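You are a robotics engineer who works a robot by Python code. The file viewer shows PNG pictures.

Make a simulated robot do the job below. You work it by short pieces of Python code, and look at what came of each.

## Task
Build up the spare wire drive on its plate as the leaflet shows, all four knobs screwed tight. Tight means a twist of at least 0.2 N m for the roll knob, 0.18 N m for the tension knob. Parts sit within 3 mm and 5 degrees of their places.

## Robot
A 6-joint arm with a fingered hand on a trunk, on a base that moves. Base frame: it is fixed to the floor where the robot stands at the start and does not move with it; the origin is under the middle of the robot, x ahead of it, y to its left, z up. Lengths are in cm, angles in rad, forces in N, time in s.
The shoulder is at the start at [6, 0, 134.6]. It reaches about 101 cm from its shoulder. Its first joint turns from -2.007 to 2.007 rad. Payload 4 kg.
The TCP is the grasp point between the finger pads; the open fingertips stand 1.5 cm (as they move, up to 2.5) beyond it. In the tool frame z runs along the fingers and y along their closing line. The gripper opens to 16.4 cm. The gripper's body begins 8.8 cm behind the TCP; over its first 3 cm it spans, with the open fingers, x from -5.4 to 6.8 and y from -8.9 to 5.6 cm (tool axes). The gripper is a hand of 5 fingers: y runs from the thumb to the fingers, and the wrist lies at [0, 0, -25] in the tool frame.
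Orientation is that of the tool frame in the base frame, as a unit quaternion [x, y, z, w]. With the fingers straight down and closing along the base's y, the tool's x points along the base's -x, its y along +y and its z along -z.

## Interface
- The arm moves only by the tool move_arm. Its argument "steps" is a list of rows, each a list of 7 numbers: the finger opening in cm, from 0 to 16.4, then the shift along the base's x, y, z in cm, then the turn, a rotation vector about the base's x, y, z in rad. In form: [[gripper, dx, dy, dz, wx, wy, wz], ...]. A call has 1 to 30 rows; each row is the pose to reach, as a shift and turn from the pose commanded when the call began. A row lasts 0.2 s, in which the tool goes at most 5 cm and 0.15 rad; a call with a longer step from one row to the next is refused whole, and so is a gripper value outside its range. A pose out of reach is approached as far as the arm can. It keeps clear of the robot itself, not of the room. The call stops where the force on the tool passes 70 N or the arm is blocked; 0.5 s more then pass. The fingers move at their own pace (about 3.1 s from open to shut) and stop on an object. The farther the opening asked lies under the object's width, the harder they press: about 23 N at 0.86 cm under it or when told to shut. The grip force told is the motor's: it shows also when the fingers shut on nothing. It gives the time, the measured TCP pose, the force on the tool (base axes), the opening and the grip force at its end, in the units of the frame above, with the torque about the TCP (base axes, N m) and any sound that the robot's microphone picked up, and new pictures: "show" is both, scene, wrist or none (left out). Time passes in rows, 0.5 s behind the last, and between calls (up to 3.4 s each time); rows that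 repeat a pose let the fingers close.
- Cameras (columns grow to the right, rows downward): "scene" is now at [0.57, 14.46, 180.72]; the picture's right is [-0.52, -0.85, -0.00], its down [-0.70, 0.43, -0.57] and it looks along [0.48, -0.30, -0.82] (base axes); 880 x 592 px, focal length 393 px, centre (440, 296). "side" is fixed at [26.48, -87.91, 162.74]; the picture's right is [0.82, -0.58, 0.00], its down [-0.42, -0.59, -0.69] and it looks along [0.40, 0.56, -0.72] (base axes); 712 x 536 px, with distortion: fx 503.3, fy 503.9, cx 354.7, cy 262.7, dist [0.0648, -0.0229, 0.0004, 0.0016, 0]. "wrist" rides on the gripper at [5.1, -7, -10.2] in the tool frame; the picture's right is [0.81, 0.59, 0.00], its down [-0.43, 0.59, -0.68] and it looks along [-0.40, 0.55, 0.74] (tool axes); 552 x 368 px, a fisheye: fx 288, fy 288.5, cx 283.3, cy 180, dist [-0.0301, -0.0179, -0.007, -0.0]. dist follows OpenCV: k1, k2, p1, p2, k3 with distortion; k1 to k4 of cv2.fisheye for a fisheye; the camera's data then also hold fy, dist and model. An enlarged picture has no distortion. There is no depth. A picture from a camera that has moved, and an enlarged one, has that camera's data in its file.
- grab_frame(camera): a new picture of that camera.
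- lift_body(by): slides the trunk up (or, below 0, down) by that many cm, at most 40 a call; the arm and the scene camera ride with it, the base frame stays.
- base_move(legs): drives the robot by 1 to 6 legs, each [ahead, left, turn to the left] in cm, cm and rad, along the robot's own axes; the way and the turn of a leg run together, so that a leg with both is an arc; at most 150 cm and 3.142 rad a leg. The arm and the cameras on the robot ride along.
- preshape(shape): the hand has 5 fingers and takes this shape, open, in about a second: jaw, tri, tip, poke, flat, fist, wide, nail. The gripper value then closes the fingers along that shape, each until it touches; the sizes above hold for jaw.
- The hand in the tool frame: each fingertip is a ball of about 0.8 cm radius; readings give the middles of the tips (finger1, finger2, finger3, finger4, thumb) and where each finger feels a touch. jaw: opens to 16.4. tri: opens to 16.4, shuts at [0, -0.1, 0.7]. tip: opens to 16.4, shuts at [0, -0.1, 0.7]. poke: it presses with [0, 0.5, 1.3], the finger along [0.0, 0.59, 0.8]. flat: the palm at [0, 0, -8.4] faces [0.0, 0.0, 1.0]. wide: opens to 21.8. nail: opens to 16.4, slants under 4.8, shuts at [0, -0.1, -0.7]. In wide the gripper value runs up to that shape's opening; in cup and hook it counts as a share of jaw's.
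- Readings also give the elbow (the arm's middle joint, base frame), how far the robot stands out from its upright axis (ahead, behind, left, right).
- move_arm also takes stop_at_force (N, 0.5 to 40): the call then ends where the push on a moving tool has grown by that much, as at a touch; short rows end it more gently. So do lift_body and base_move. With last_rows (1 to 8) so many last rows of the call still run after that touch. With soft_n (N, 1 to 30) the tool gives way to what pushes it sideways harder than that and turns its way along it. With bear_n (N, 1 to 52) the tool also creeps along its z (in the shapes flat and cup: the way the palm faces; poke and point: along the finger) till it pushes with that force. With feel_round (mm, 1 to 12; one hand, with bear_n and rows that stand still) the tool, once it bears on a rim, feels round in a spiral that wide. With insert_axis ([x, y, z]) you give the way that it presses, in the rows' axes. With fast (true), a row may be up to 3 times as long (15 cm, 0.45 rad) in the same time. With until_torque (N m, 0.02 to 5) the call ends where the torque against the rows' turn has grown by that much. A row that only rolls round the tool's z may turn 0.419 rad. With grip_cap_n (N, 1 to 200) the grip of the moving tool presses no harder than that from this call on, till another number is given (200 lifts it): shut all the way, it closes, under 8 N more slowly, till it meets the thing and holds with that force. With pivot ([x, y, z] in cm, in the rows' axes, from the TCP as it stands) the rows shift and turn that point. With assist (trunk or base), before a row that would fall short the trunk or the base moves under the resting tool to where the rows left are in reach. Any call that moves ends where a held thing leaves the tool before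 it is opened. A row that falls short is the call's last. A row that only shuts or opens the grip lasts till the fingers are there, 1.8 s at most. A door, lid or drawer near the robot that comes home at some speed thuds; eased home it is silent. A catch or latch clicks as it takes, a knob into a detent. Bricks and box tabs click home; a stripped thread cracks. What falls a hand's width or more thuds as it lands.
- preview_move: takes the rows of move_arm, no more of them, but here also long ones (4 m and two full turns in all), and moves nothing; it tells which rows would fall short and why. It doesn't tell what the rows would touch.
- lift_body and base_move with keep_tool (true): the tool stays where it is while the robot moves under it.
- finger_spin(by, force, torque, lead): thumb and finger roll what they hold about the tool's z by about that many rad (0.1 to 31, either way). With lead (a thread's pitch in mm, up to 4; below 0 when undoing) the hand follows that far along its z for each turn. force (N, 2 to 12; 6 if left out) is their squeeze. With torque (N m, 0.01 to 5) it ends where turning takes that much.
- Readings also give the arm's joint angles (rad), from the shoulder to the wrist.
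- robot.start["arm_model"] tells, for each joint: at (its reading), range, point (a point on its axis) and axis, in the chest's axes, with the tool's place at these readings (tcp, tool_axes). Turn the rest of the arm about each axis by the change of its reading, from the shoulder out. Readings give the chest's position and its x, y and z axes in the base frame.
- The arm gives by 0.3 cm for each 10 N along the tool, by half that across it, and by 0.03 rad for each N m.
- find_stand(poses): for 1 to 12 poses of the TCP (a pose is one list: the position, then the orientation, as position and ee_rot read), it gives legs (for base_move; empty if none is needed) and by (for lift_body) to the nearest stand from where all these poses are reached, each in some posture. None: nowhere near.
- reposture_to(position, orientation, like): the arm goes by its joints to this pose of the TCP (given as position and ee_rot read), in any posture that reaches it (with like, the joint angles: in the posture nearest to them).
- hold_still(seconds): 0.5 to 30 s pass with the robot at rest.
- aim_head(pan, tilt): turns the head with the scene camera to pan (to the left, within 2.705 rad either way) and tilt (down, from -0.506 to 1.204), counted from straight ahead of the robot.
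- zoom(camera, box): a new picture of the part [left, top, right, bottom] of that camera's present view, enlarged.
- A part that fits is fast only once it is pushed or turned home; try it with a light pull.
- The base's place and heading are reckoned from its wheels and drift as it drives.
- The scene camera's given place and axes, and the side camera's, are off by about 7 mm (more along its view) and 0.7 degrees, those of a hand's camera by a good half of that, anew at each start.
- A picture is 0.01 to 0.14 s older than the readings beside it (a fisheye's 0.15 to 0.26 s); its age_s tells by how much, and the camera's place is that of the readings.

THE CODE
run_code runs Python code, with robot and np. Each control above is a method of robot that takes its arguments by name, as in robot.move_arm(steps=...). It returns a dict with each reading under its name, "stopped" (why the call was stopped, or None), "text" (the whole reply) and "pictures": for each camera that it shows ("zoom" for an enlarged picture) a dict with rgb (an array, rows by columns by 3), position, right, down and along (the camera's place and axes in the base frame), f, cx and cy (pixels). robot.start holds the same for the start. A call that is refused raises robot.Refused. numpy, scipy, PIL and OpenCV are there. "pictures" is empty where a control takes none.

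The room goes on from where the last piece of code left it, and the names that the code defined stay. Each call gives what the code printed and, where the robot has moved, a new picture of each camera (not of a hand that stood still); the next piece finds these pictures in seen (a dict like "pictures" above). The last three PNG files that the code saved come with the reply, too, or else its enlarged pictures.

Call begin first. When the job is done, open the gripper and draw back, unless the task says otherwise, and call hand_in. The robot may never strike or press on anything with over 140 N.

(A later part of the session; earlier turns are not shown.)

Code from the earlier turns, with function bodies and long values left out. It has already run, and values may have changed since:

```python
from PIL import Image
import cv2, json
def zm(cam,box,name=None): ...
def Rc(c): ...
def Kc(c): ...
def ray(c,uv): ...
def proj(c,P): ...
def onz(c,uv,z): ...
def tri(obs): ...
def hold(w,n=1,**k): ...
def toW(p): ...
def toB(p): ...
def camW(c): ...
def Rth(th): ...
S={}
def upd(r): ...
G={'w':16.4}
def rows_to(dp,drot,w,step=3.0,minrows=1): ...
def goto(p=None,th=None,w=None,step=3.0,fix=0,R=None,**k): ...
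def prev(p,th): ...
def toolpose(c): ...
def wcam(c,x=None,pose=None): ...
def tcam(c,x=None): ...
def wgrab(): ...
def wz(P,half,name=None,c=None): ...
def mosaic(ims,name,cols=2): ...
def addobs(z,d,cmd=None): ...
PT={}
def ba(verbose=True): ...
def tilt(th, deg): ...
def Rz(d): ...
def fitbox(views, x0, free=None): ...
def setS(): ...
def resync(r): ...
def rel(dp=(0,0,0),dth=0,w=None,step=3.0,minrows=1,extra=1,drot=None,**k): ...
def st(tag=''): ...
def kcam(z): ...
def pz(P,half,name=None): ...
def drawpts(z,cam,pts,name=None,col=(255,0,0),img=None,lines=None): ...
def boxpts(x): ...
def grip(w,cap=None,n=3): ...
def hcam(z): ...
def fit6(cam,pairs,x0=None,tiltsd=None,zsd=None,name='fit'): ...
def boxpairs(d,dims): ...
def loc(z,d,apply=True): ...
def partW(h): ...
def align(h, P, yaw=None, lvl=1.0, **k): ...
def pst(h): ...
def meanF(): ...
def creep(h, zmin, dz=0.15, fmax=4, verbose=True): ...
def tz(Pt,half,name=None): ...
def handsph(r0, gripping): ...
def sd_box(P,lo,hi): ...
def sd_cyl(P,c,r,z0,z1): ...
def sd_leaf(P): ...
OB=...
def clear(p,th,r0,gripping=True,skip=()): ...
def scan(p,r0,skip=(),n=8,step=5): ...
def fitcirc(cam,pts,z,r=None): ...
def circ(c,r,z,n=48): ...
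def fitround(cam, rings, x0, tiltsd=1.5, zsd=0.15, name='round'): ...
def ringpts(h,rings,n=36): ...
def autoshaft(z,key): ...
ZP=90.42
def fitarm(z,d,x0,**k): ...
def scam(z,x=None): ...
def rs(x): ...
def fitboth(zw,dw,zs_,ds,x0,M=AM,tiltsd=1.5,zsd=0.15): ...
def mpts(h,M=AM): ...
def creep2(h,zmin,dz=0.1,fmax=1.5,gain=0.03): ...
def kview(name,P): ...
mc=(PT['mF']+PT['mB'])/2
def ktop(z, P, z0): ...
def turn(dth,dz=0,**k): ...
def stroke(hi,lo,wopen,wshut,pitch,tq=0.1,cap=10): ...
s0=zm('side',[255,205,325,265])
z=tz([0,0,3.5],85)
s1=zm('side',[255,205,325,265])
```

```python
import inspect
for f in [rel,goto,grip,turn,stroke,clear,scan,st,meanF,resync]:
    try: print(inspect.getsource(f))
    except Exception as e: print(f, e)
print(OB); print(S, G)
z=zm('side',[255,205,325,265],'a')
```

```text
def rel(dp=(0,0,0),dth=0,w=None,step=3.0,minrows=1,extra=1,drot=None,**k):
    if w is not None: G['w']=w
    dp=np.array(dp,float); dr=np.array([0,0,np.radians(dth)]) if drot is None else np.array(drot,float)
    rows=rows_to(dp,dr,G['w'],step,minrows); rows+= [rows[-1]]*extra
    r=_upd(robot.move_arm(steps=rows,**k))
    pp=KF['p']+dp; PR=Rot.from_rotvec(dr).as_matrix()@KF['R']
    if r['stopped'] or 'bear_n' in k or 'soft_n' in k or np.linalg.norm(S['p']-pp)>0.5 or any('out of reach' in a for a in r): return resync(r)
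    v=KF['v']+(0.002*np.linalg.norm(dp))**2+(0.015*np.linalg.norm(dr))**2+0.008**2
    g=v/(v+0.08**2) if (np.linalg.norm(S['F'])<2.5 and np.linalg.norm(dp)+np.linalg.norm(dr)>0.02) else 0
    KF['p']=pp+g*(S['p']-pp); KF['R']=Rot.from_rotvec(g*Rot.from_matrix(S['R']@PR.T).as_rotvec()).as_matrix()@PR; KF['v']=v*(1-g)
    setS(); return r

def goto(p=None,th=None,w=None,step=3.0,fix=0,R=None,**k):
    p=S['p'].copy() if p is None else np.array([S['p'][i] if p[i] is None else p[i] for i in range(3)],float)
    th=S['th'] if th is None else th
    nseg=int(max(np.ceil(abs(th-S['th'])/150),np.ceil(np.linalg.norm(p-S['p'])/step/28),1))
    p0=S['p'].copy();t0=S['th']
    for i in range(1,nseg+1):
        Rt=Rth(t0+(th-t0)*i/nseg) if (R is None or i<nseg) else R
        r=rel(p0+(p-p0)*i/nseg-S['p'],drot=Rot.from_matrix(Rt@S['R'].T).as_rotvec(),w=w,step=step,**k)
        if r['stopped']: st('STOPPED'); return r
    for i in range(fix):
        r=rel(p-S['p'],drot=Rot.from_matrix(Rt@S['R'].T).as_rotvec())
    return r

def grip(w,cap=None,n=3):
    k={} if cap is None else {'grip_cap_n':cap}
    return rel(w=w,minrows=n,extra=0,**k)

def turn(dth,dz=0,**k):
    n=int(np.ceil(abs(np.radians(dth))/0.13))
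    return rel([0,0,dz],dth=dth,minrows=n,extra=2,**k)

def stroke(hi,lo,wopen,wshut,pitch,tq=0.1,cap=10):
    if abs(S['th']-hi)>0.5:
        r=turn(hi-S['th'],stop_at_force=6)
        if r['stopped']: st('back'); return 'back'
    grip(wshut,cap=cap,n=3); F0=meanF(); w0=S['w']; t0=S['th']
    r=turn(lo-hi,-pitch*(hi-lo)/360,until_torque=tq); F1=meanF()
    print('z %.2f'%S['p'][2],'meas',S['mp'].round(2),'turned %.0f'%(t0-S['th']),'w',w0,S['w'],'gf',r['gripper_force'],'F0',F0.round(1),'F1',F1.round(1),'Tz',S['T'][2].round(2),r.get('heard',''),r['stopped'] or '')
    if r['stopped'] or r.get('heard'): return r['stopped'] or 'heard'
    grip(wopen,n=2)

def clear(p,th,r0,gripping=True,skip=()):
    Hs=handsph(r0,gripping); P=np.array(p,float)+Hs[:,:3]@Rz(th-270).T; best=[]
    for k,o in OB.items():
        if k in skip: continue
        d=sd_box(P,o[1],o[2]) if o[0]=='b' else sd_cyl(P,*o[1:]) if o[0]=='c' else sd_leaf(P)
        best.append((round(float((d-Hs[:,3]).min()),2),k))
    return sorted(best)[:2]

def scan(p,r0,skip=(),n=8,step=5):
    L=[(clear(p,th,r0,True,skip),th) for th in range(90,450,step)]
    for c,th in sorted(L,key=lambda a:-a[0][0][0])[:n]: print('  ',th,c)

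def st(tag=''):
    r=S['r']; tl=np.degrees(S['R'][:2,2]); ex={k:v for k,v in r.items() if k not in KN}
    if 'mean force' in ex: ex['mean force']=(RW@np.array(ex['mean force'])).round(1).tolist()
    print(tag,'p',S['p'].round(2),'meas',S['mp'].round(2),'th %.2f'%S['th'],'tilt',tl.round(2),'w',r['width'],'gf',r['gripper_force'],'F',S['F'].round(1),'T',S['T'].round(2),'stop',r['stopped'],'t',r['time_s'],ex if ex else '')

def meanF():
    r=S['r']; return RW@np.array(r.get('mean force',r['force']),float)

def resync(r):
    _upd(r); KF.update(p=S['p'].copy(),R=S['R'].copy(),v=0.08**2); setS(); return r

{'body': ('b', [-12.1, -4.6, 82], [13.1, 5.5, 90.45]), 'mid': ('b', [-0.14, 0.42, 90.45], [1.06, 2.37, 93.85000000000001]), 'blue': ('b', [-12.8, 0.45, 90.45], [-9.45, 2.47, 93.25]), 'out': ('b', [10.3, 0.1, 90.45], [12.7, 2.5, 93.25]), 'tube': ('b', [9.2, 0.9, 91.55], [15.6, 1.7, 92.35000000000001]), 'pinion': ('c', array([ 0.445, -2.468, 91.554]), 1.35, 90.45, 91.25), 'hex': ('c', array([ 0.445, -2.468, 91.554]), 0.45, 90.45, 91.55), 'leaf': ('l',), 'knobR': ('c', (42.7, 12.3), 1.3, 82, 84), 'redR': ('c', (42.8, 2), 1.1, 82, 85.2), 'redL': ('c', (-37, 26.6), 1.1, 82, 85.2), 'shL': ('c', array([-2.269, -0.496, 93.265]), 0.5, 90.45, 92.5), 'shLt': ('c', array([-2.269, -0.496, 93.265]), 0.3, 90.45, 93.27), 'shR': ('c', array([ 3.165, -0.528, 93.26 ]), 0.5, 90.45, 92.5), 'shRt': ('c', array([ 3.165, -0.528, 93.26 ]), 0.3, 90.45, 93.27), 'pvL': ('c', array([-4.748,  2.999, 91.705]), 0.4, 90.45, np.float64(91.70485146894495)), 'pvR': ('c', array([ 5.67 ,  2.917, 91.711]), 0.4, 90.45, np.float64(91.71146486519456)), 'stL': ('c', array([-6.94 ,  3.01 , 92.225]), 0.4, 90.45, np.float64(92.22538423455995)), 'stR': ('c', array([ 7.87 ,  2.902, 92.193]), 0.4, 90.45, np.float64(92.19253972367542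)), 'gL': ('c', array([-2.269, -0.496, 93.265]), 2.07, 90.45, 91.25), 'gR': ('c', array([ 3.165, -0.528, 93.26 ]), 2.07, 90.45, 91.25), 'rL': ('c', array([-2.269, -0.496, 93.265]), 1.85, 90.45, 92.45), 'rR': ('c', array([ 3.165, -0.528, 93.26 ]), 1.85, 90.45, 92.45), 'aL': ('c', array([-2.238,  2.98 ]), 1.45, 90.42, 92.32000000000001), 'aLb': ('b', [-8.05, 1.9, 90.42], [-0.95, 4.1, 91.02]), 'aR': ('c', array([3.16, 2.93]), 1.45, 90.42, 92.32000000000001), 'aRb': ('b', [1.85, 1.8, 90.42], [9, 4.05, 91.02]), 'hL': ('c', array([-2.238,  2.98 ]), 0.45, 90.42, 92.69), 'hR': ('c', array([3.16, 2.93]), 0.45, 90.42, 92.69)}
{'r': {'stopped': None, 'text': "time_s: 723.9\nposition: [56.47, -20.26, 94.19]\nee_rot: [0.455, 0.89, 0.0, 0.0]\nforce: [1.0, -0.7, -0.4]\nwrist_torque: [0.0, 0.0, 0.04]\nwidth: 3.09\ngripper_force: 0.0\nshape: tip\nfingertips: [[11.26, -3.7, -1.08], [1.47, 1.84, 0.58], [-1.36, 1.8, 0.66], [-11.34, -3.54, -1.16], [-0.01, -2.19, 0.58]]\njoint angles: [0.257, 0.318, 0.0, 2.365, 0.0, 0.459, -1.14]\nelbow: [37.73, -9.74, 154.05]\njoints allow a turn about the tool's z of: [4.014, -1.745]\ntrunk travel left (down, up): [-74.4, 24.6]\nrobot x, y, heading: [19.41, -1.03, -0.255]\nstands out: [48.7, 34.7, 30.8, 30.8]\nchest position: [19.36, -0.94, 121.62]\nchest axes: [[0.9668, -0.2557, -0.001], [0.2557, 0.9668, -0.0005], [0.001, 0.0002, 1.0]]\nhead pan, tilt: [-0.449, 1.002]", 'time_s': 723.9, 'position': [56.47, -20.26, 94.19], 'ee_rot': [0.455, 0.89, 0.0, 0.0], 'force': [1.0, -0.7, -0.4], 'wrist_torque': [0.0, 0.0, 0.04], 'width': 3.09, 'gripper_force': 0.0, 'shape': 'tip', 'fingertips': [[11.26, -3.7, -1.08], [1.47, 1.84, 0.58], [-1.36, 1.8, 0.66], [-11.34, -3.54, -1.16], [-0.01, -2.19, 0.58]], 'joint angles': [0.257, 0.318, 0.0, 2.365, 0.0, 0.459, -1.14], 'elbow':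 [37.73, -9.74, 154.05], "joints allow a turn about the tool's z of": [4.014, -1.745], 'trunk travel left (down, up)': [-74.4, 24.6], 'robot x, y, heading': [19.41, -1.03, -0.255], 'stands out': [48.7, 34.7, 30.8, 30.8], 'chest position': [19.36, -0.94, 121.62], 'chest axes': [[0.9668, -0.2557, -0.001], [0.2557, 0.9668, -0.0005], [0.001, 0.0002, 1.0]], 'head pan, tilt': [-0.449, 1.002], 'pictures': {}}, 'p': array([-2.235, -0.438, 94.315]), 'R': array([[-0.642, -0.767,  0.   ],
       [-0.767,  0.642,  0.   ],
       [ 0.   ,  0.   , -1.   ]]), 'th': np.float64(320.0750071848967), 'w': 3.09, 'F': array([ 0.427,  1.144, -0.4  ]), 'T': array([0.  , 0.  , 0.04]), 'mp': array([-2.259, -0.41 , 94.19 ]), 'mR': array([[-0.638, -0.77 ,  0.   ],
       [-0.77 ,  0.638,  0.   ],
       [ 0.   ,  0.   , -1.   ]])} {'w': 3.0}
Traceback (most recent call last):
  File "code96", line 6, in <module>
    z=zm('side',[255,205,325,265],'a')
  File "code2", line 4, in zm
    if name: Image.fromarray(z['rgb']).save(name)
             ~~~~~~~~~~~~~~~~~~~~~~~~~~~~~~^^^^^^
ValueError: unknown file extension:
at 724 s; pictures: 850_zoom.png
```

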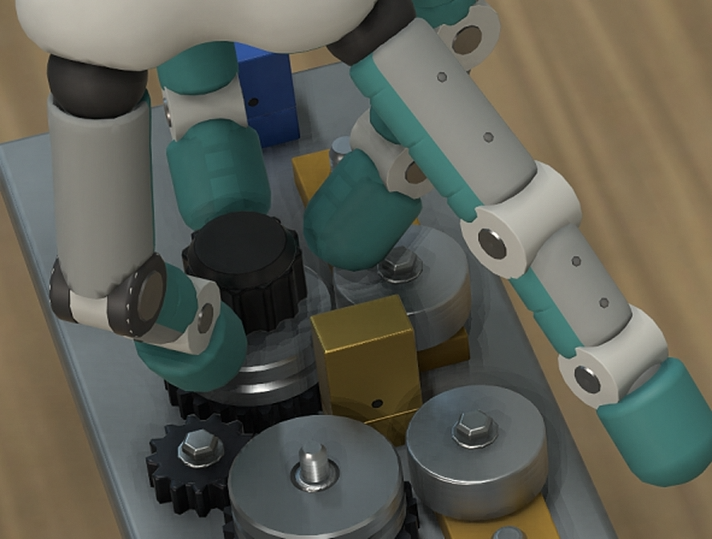

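```python
ax=np.array([-2.269,-0.496])
def strokes(n,ax,z,hi,lo,wopen=3.0,wshut=1.2,tq=0.1,cap=10,pitch=0.1):
    for i in range(n):
        r=goto([ax[0],ax[1],z],hi,stop_at_force=6)
        if r['stopped']: return 'back'
        s=stroke(hi,lo,wopen,wshut,pitch,tq,cap)
        if s: return s
z0=zm('side',[255,205,325,265],'a.png')
print(strokes(6,ax,94.5,350,286))
goto([ax[0],ax[1],94.5],320); st()
z1=zm('side',[255,205,325,265],'b.png')
```

```text
z 94.49 meas [-2.19 -0.44 94.58] turned 64 w 2.19 2.2 gf 6.6 F0 [ 0.2 -0.4  0. ] F1 [1.1 0.8 0.3] Tz 0.03  
z 94.47 meas [-2.24 -0.42 94.41] turned 64 w 2.1 2.11 gf 10.6 F0 [ 0.4 -0.2  0.1] F1 [0.  0.9 0.2] Tz 0.04  
z 94.50 meas [-2.33 -0.53 94.41] turned 64 w 2.25 2.24 gf 10.4 F0 [ 0.5 -0.   0.2] F1 [ 1.8  2.9 -0.4] Tz 0.03  
z 94.46 meas [-2.33 -0.38 94.51] turned 64 w 2.16 2.15 gf 10.1 F0 [ 0.9 -0.2  0. ] F1 [ 0.9  1.5 -0.1] Tz 0.02  
z 94.45 meas [-2.31 -0.57 94.35] turned 64 w 2.13 2.16 gf 9.8 F0 [0.3 0.1 0.1] F1 [1.  0.9 0.1] Tz 0.05  
z 94.50 meas [-2.13 -0.49 94.58] turned 64 w 2.09 2.08 gf 9.7 F0 [ 1.  -0.2  0.3] F1 [ 3.1 -0.1  0.4] Tz 0.01  
None
 p [-2.27 -0.49 94.5 ] meas [-2.29 -0.47 94.48] th 319.96 tilt [ 0.01 -0.06] w 2.94 gf 0.1 F [ 0.  -0.1  0.3] T [-0.03 -0.01  0.01] stop None t 771.3
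at 771 s; pictures: scene, wrist, side, a.png, b.png
```

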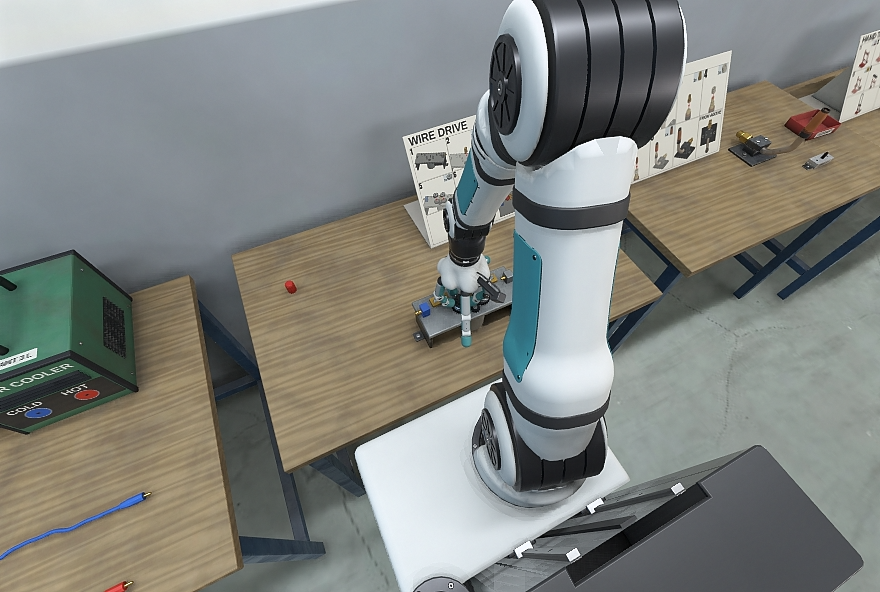

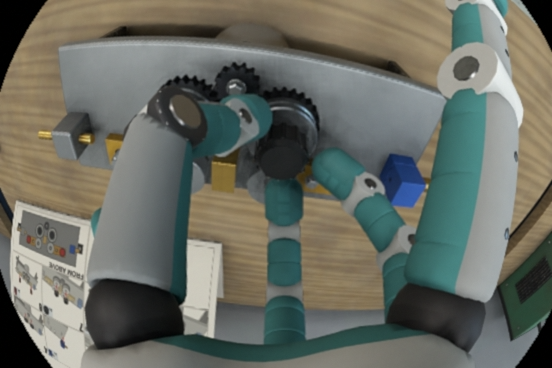

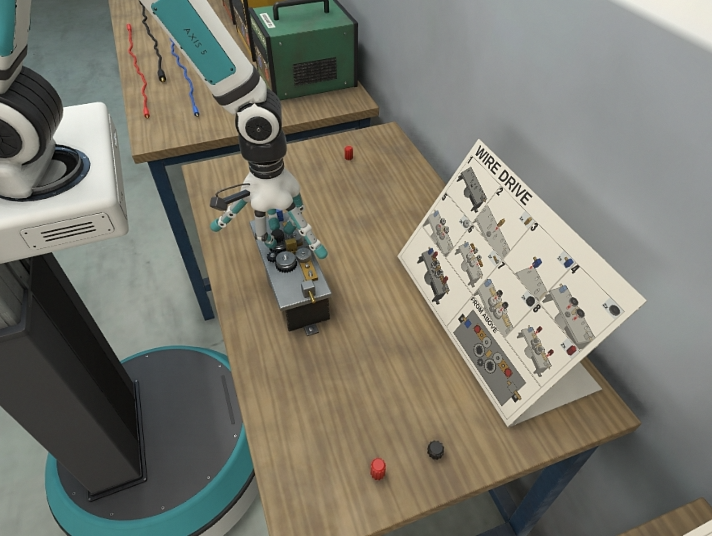

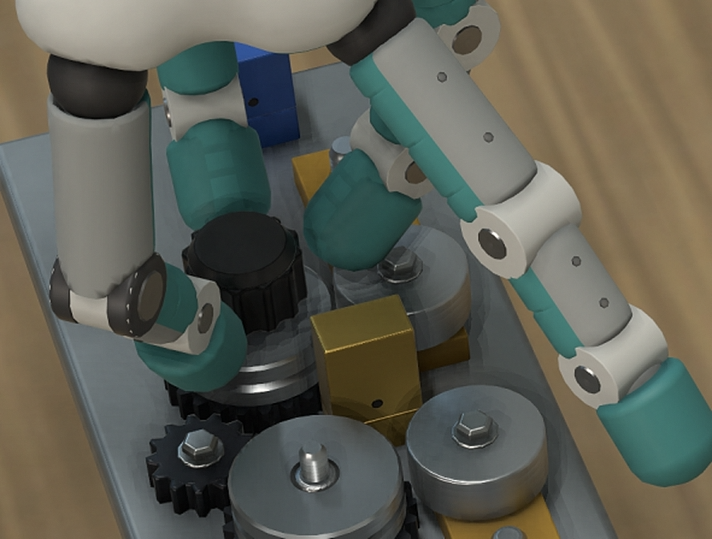

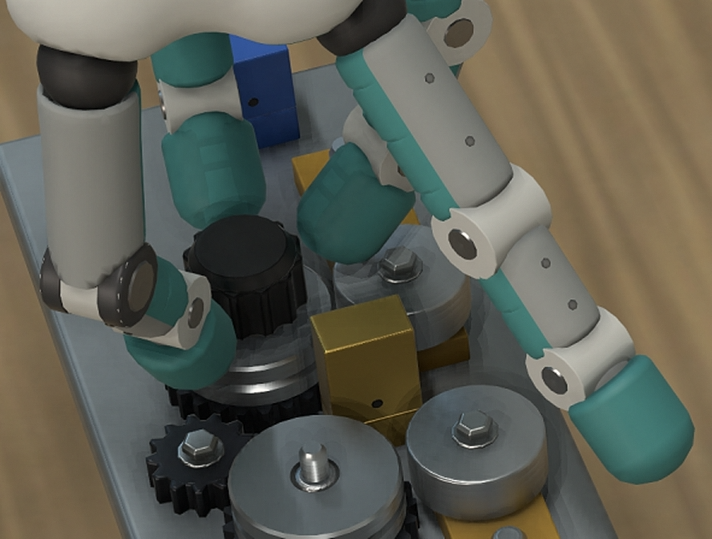

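```python
s=strokes(6,ax,94.42,350,286); print(s)
if not s: s=strokes(6,ax,94.34,350,286); print(s)
if not s: goto([ax[0],ax[1],94.34],320)
st()
z1=zm('side',[255,205,325,265],'b.png')
```

```text
z 94.41 meas [-2.3  -0.49 94.38] turned 64 w 2.03 1.97 gf 6.9 F0 [ 0.6 -0.4  0.1] F1 [ 2.1 -0.6 -0.3] Tz -0.02  
z 94.38 meas [-2.29 -0.51 94.36] turned 64 w 2.0 1.97 gf 10.2 F0 [ 0.8 -0.5  0.6] F1 [-0.2  1.5 -0.3] Tz 0.03  
z 94.39 meas [-2.19 -0.29 94.36] turned 64 w 2.14 2.21 gf 10.1 F0 [0.7 0.2 0.2] F1 [1.6 0.3 0.2] Tz 0.02  
z 94.40 meas [-2.28 -0.55 94.4 ] turned 64 w 2.17 2.24 gf 6.7 F0 [-0.3 -0.3  0. ] F1 [0.3 1.7 0.1] Tz 0.01  
z 94.42 meas [-2.19 -0.49 94.44] turned 64 w 2.12 2.13 gf 8.7 F0 [ 0.8 -0.1  0.2] F1 [1.8 0.3 0.2] Tz 0.03  
z 94.41 meas [-2.32 -0.46 94.41] turned 64 w 2.19 2.3 gf 10.2 F0 [ 1.  -0.9  0.1] F1 [ 0.3  1.4 -0. ] Tz 0.01  
None
z 94.34 meas [-2.27 -0.42 94.35] turned 64 w 2.27 2.21 gf 10.3 F0 [0.5 0.4 0.3] F1 [2.4 0.9 0.2] Tz 0.03  
z 94.35 meas [-2.28 -0.41 94.45] turned 64 w 2.14 2.13 gf 6.6 F0 [ 0.8 -0.2  0.3] F1 [-0.   1.4  0.2] Tz 0.04  
z 94.31 meas [-2.21 -0.49 94.31] turned 64 w 2.04 2.09 gf 10.2 F0 [ 1.1 -0.5  0.1] F1 [0.5 1.1 0.7] Tz 0.14  stopped in row 11: the torque grew by the amount asked; the commanded pose is now the measured one
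stopped in row 11: the torque grew by the amount asked; the commanded pose is now the measured one
 p [-2.21 -0.49 94.31] meas [-2.21 -0.49 94.31] th 286.15 tilt [0. 0.] w 2.09 gf 10.2 F [-0.3  2.1  0.2] T [0.03 0.02 0.14] stop stopped in row 11: the torque grew by the amount asked; the commanded pose is now the measured one t 839.9 {'mean force': [0.5, 1.1, 0.7], 'touch': [None, [0.83, 1.02, 0.55], [-0.59, 1.17, 0.58], None, [0.03, -1.19, 0.68]], 'stopped in row 11': 'the torque grew by the amount asked; the commanded pose is now the measured one'}
at 840 s; pictures: scene, wrist, side, b.png
```

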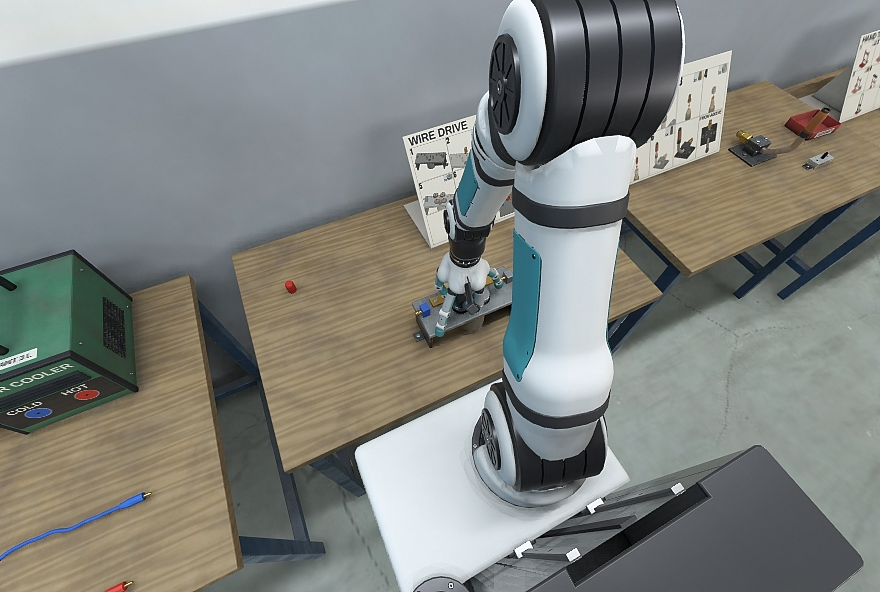

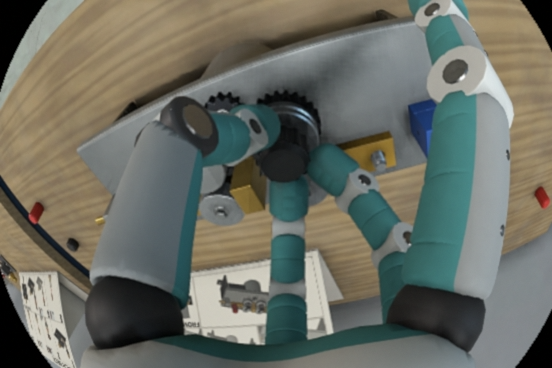

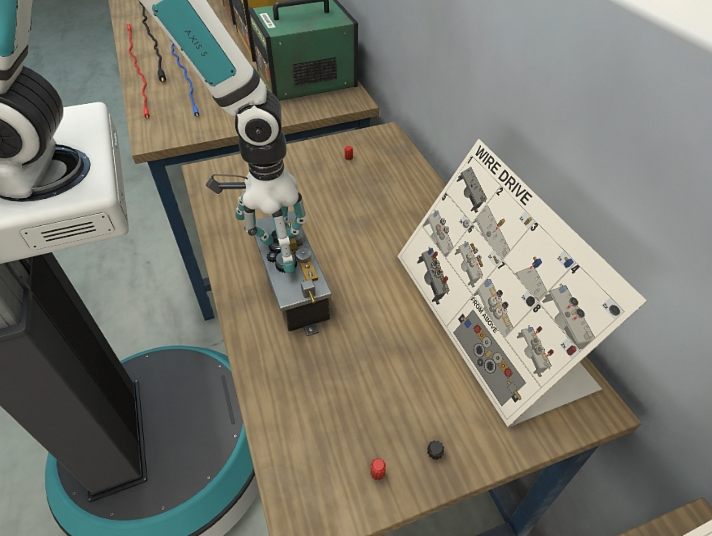

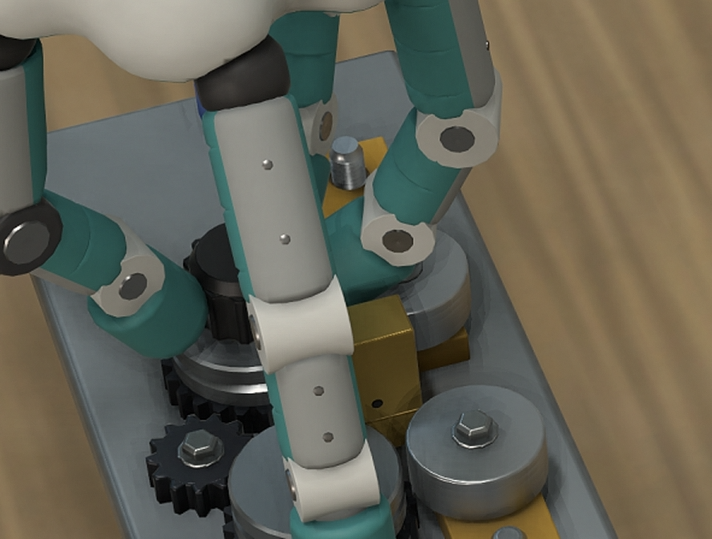

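```python
grip(3.0,n=2); goto([ax[0],ax[1],94.3],322,stop_at_force=6); rel(); st()
z1=zm('side',[265,225,305,255],'b.png')
zw=pz([ax[0],ax[1],93.0],45,'c.png')
```

```text
p [-2.25 -0.56 94.24] meas [-2.23 -0.64 94.19] th 322.11 tilt [-0.18 -0.02] w 2.98 gf 0.0 F [-0.   0.8  0.3] T [-0.02 -0.01  0.01] stop None t 843.7 {'mean force': [0.3, -0.2, -0.2]}
at 844 s; pictures: scene, wrist, side, b.png, c.png
```

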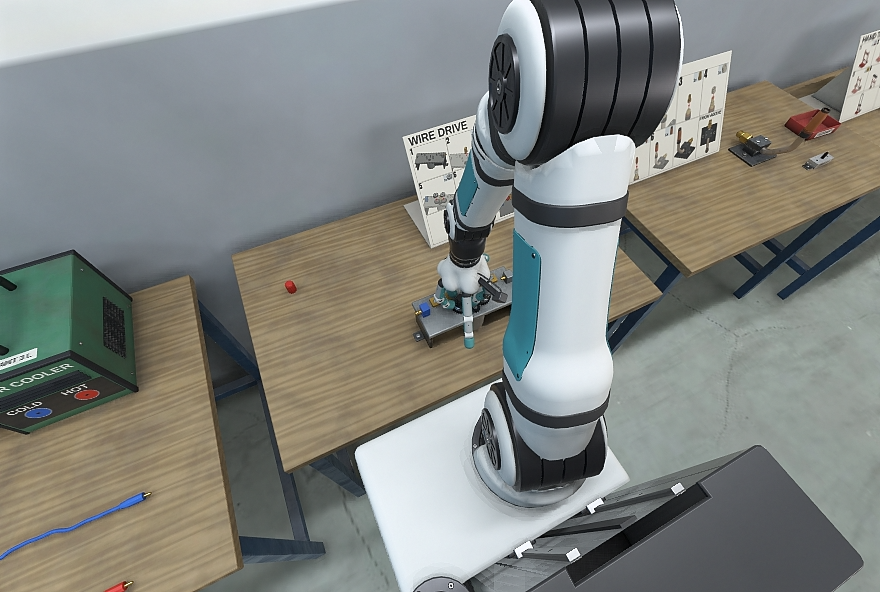

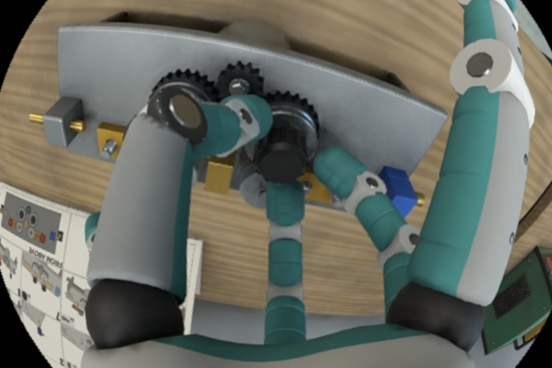

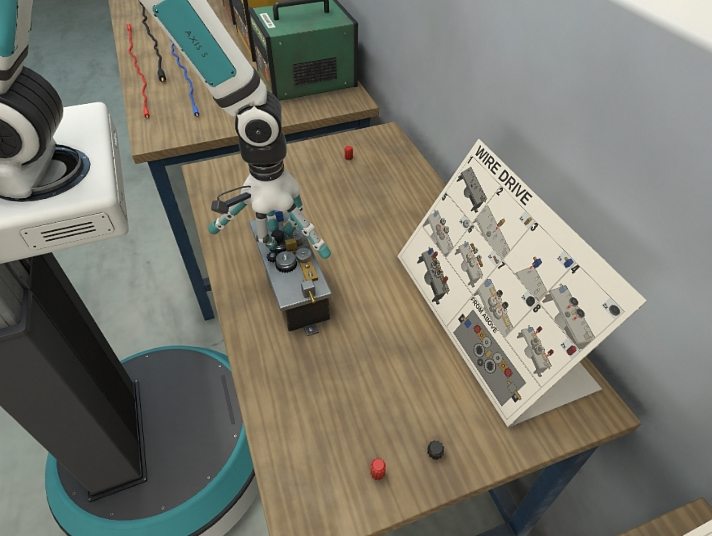

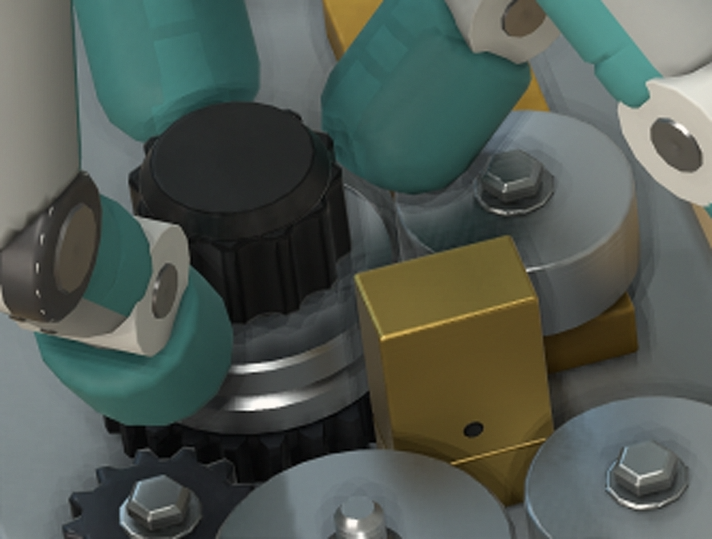

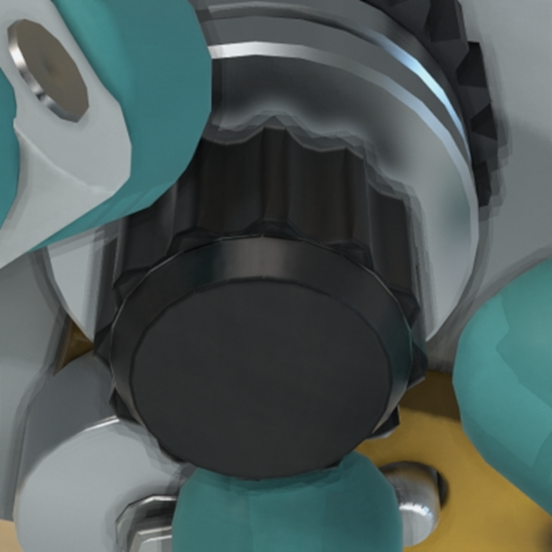

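```python
sc=scam(z1)
for zz in [94.0,94.1,94.2,94.3,94.4]:
    print(zz, onz(sc,(233,155),zz).round(2), onz(zw['K'],(262,378),zz).round(2))
im=drawpts(z1,sc,np.r_[circ(ax,0.98,94.2),circ(ax,1.3,92.6),circ(ax,1.85,92.45),[PT['shR'],PT['hex']]],'b.png')
im=drawpts(zw,zw['K'],np.r_[circ(ax,0.98,94.2),circ(ax,1.3,92.6),circ(ax,1.85,92.45)],'c.png')
```

```text
94.0 [-2.55 -0.43 94.  ] [-2.21 -0.28 94.  ]
94.1 [-2.44 -0.45 94.1 ] [-2.19 -0.36 94.1 ]
94.2 [-2.34 -0.47 94.2 ] [-2.17 -0.44 94.2 ]
94.3 [-2.23 -0.48 94.3 ] [-2.15 -0.52 94.3 ]
94.4 [-2.12 -0.5  94.4 ] [-2.13 -0.6  94.4 ]
at 844 s; pictures: b.png, c.png
```

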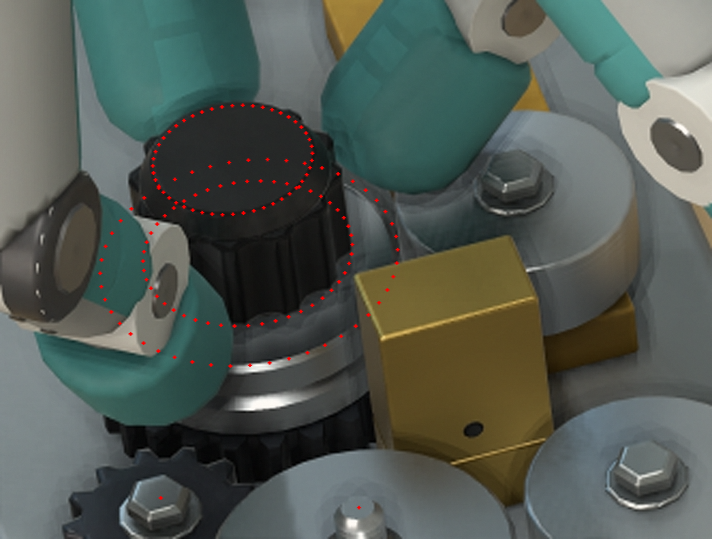

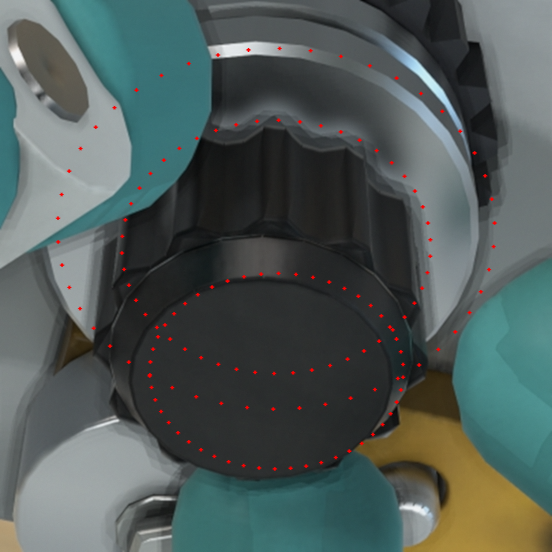

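```python
def tighten(target,dth=3,maxn=15,lo=286):
    robot.hold_still(seconds=0.5)
    for i in range(maxn):
        if S['th']-dth<lo: print('arc end'); return False
        r=rel(dth=-dth,minrows=1,extra=2)
        mth=np.degrees(np.arctan2(-S['mR'][1,1],-S['mR'][0,1]))%360
        print('th %.1f meas %.1f'%(S['th'],mth),'Tz %.2f'%S['T'][2],'T',S['T'][:2].round(2),'F',meanF().round(1),'w',S['w'],'gf',r['gripper_force'],r.get('heard',''),r['stopped'] or '')
        if r.get('heard') or r['stopped']: return False
        if S['T'][2]>=target: return True
goto([ax[0],ax[1],94.32],345,stop_at_force=6)
grip(1.0,cap=18,n=4); st()
tighten(0.2,dth=3,maxn=8)
```

```text
p [-2.26 -0.51 94.33] meas [-2.21 -0.55 94.32] th 345.07 tilt [ 0.04 -0.  ] w 2.04 gf 16.6 F [ 0.4 -0.4 -0.7] T [ 0.   -0.04 -0.01] stop None t 847.4 {'mean force': [0.6, -0.1, 0.1], 'touch': [None, [0.64, 0.83, 0.56], [-0.7, 1.04, 0.58], None, [0.0, -1.29, 0.63]]}
th 342.1 meas 342.3 Tz 0.03 T [-0.   -0.06] F [ 2.8 -0.3 -0.2] w 2.05 gf 18.3  
th 339.2 meas 339.5 Tz 0.13 T [ 0.01 -0.04] F [1.2 0.5 0.1] w 2.04 gf 17.8  
th 336.2 meas 336.3 Tz 0.21 T [ 0.02 -0.06] F [1.1 1.2 0.2] w 2.06 gf 18.4
at 850 s; pictures: scene, wrist, side
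```

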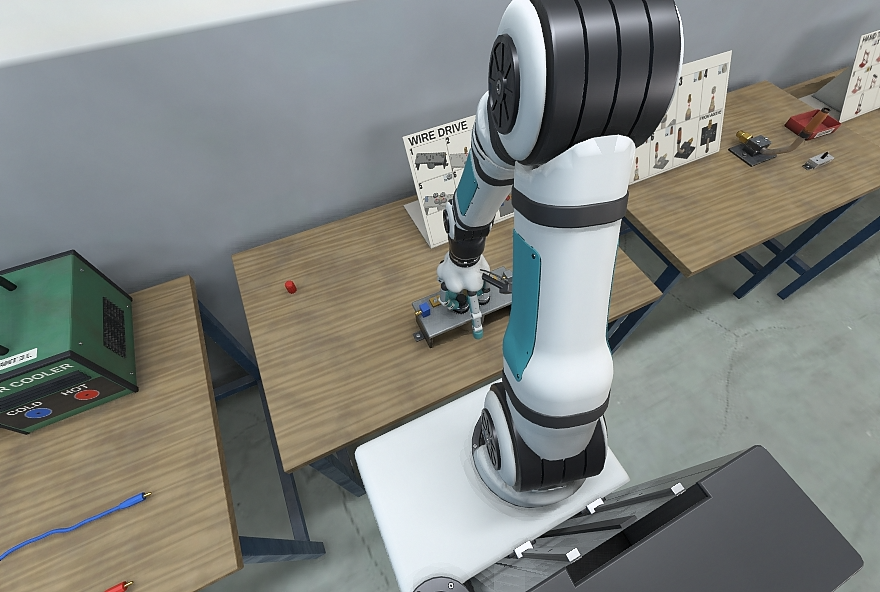

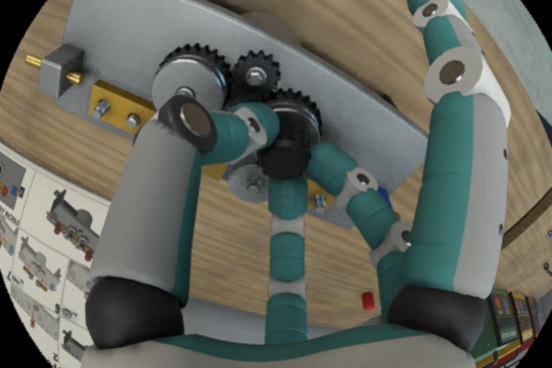

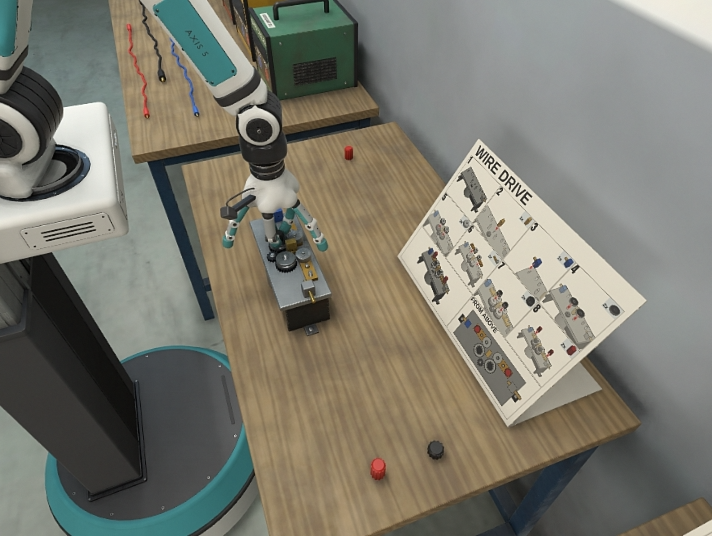

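```python
def Tz(n=3):
    v=[]
    for i in range(n):
        r=robot.hold_still(seconds=0.5); v.append(r['wrist_torque'][2])
    return v,r.get('heard','')
print(Tz())
za=pz([ax[0],ax[1],93.0],45,'a.png')
tighten(0.29,dth=1.5,maxn=6)
print(Tz())
zb=pz([ax[0],ax[1],93.0],45,'b.png')
```

```text
([0.2, 0.28, 0.21], '')
th 334.7 meas 334.5 Tz 0.07 T [-0.   -0.02] F [ 0.1 -2.5 -0.1] w 2.06 gf 18.3  
th 333.2 meas 333.1 Tz 0.02 T [-0.05 -0.04] F [-0.8 -2.1  0.1] w 2.06 gf 18.2  
th 331.7 meas 331.7 Tz 0.09 T [-0.01 -0.09] F [ 0.8 -2.2  0.2] w 2.07 gf 17.7  
th 330.2 meas 330.2 Tz 0.04 T [-0.03 -0.04] F [-0.4 -1.3  0.2] w 2.07 gf 17.9  
th 328.7 meas 328.5 Tz 0.09 T [-0.03 -0.03] F [-0.2 -2.4 -0.4] w 2.07 gf 18.2  
th 327.2 meas 327.2 Tz 0.02 T [-0.01 -0.05] F [ 2.2 -0.7 -0.1] w 2.03 gf 18.1  
([0.08, 0.08, 0.11], '')
at 859 s; pictures: scene, wrist, side, a.png, b.png
```

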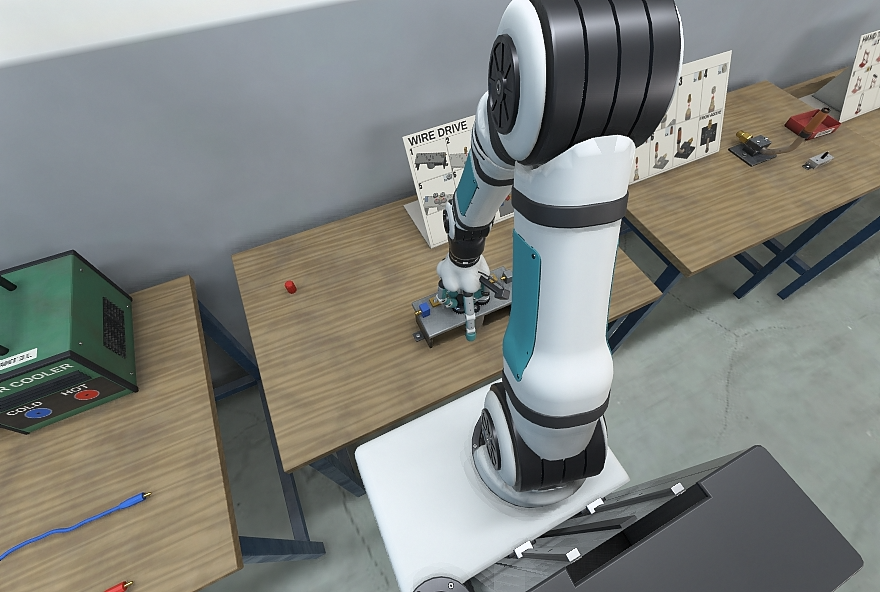

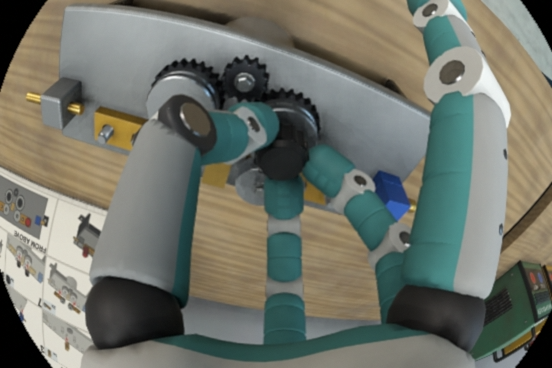

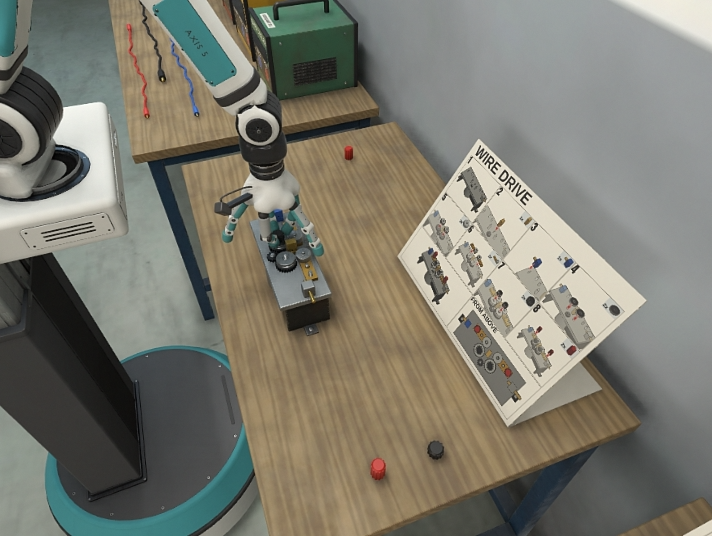

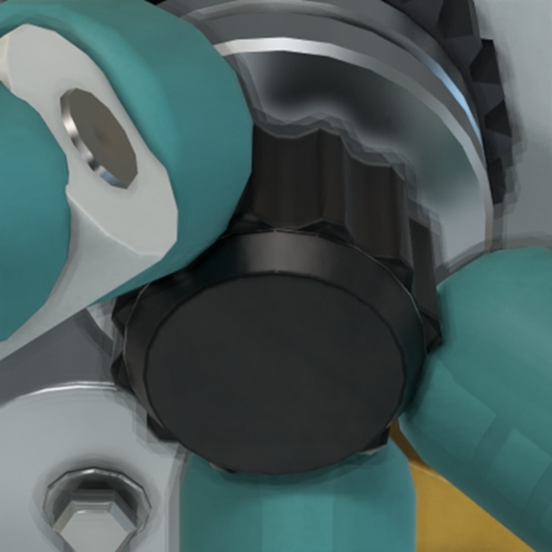

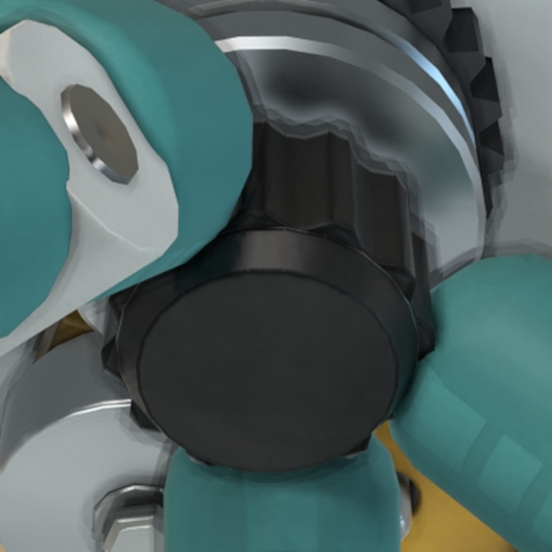

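```python
tighten(0.2,dth=6,maxn=6)
grip(3.0,n=2); goto([ax[0],ax[1],94.3],322,stop_at_force=6); rel(); st()
z2=zm('side',[265,225,305,255],'b.png')
Image.fromarray(np.hstack([z1['rgb'][:,60:460],z2['rgb'][:,60:460]])).save('b.png')
```

```text
th 321.2 meas 321.0 Tz 0.11 T [ 0.05 -0.07] F [2.2 0.9 0. ] w 2.03 gf 18.3  
th 315.2 meas 315.2 Tz 0.08 T [-0.02 -0.04] F [ 0.9  1.  -0.1] w 2.03 gf 17.4  
th 309.2 meas 308.9 Tz 0.11 T [-0.01 -0.  ] F [ 0.7  3.  -0.4] w 2.04 gf 18.3  
th 303.2 meas 303.4 Tz 0.20 T [ 0.03 -0.03] F [ 1.5  3.4 -0.2] w 2.04 gf 18.1  
 p [-2.3  -0.51 94.29] meas [-2.48 -0.6  94.23] th 321.93 tilt [ 0.01 -0.04] w 3.14 gf 0.0 F [ 0.5 -1.2  0.3] T [-0.01 -0.    0.01] stop None t 866.6 {'mean force': [0.2, 0.0, -0.2]}
at 867 s; pictures: scene, wrist, side, b.png
```

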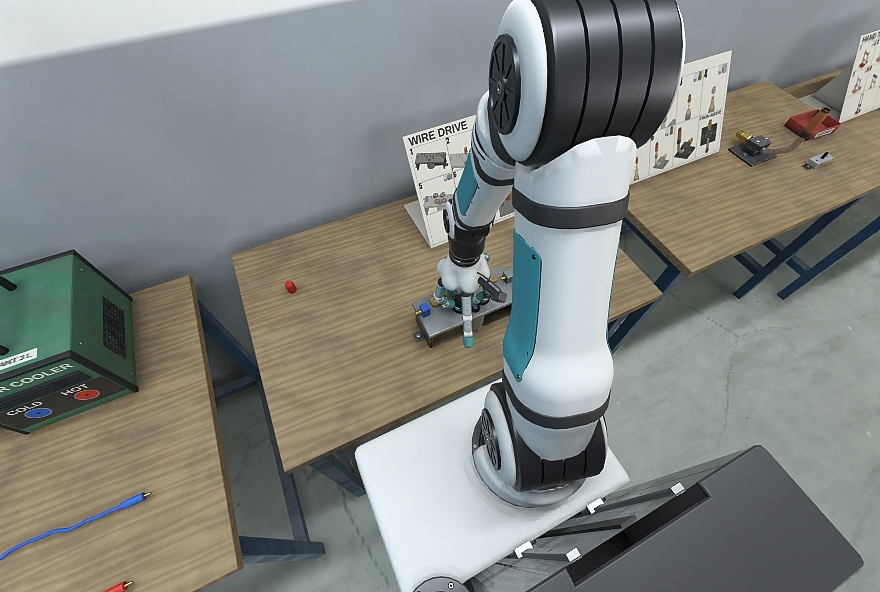

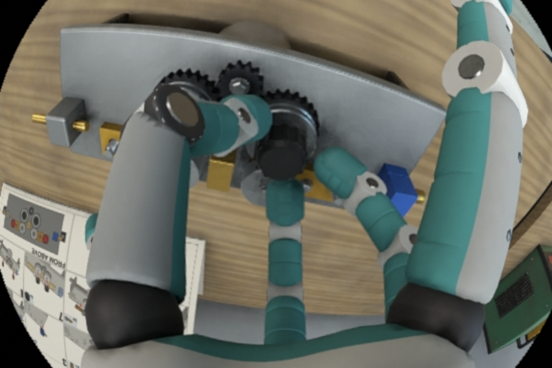

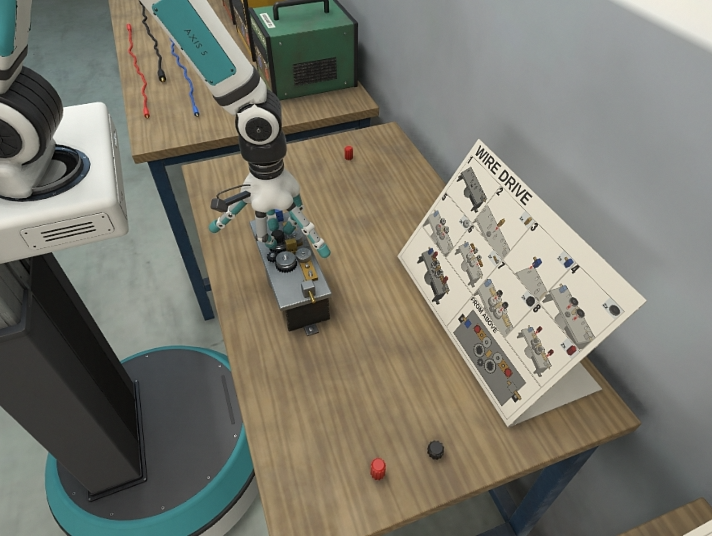

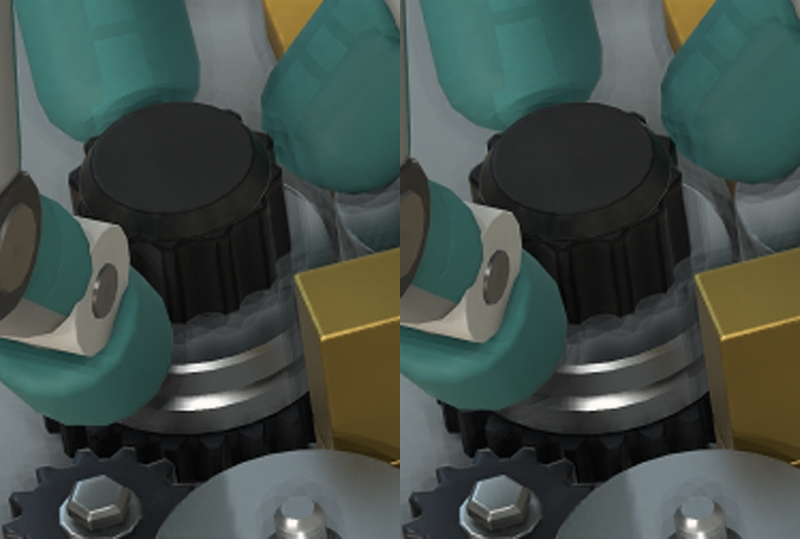

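```python
def polar(z,c,zt,r=(1.0,1.35),n=360):
    # unwrap knob side wall in world angle
    cam=z['K']; a=np.radians(np.arange(n)*360/n); hs=np.linspace(zt-0.1,zt-1.5,30)
    P=np.array([[c[0]+1.22*np.cos(t),c[1]+1.22*np.sin(t),h] for h in hs for t in a])
    uv=proj(cam,P).reshape(len(hs),n,2).astype(np.float32)
    return cv2.remap(z['rgb'],uv[...,0],uv[...,1],cv2.INTER_LINEAR)
def tstep(dth,n=2):
    r=rel(dth=-dth,minrows=max(1,int(np.ceil(abs(dth)/6))),extra=2); v=[S['T'][2]]; hd=[r.get('heard','')]
    tc=''.join('x' if t is not None else '-' for t in r.get('touch',[None]*5))
    for i in range(n):
        q=robot.hold_still(seconds=0.5); v.append(q['wrist_torque'][2]); hd.append(q.get('heard',''))
    print('th %.1f'%S['th'],'Tz',np.round(v,2),'F',meanF().round(1),'w',S['w'],'gf',r['gripper_force'],tc,[h for h in hd if h],r['stopped'] or '')
    return float(np.mean(v)),any(hd) or bool(r['stopped'])
goto([ax[0],ax[1],94.32],350,stop_at_force=6)
grip(1.0,cap=18,n=4); st()
ims=[]
for i in range(8):
    t,bad=tstep(3)
    ims.append(cv2.resize((np.clip(tz([0,0,1.0],32)['rgb']*2.2,0,255)).astype(np.uint8),(300,300)))
    if bad or t>0.27: break
while len(ims)<8: ims.append(ims[0]*0)
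Image.fromarray(np.vstack([np.hstack(ims[:4]),np.hstack(ims[4:])])).save('a.png')
```

```text
p [-2.25 -0.52 94.31] meas [-2.15 -0.63 94.24] th 350.01 tilt [-0.02 -0.  ] w 1.98 gf 12.8 F [ 0.3 -0.7 -0.2] T [ 0.02 -0.01 -0.01] stop None t 869.8 {'mean force': [0.2, -0.2, 0.1], 'touch': [None, [0.63, 0.93, 0.7], [-0.71, 1.11, 0.74], None, [-0.12, -1.32, 0.66]]}
th 347.0 Tz [0.02 0.01 0.  ] F [ 1.4 -1.9  0.2] w 1.98 gf 17.7 -xx-x [] 
th 344.0 Tz [0.05 0.13 0.12] F [ 0.3  0.2 -0.1] w 2.01 gf 17.9 -xx-x [] 
th 341.0 Tz [0.15 0.17 0.18] F [-0.3  1.7 -3.3] w 2.0 gf 18.3 -xx-x [] 
th 338.1 Tz [0.23 0.23 0.23] F [-0.5  2.  -1.4] w 2.01 gf 18.5 -xx-x [] 
th 335.1 Tz [0.29 0.3  0.28] F [-0.1  1.2 -2.3] w 2.0 gf 18.0 -xx-x []
at 882 s; pictures: scene, wrist, side, a.png
```

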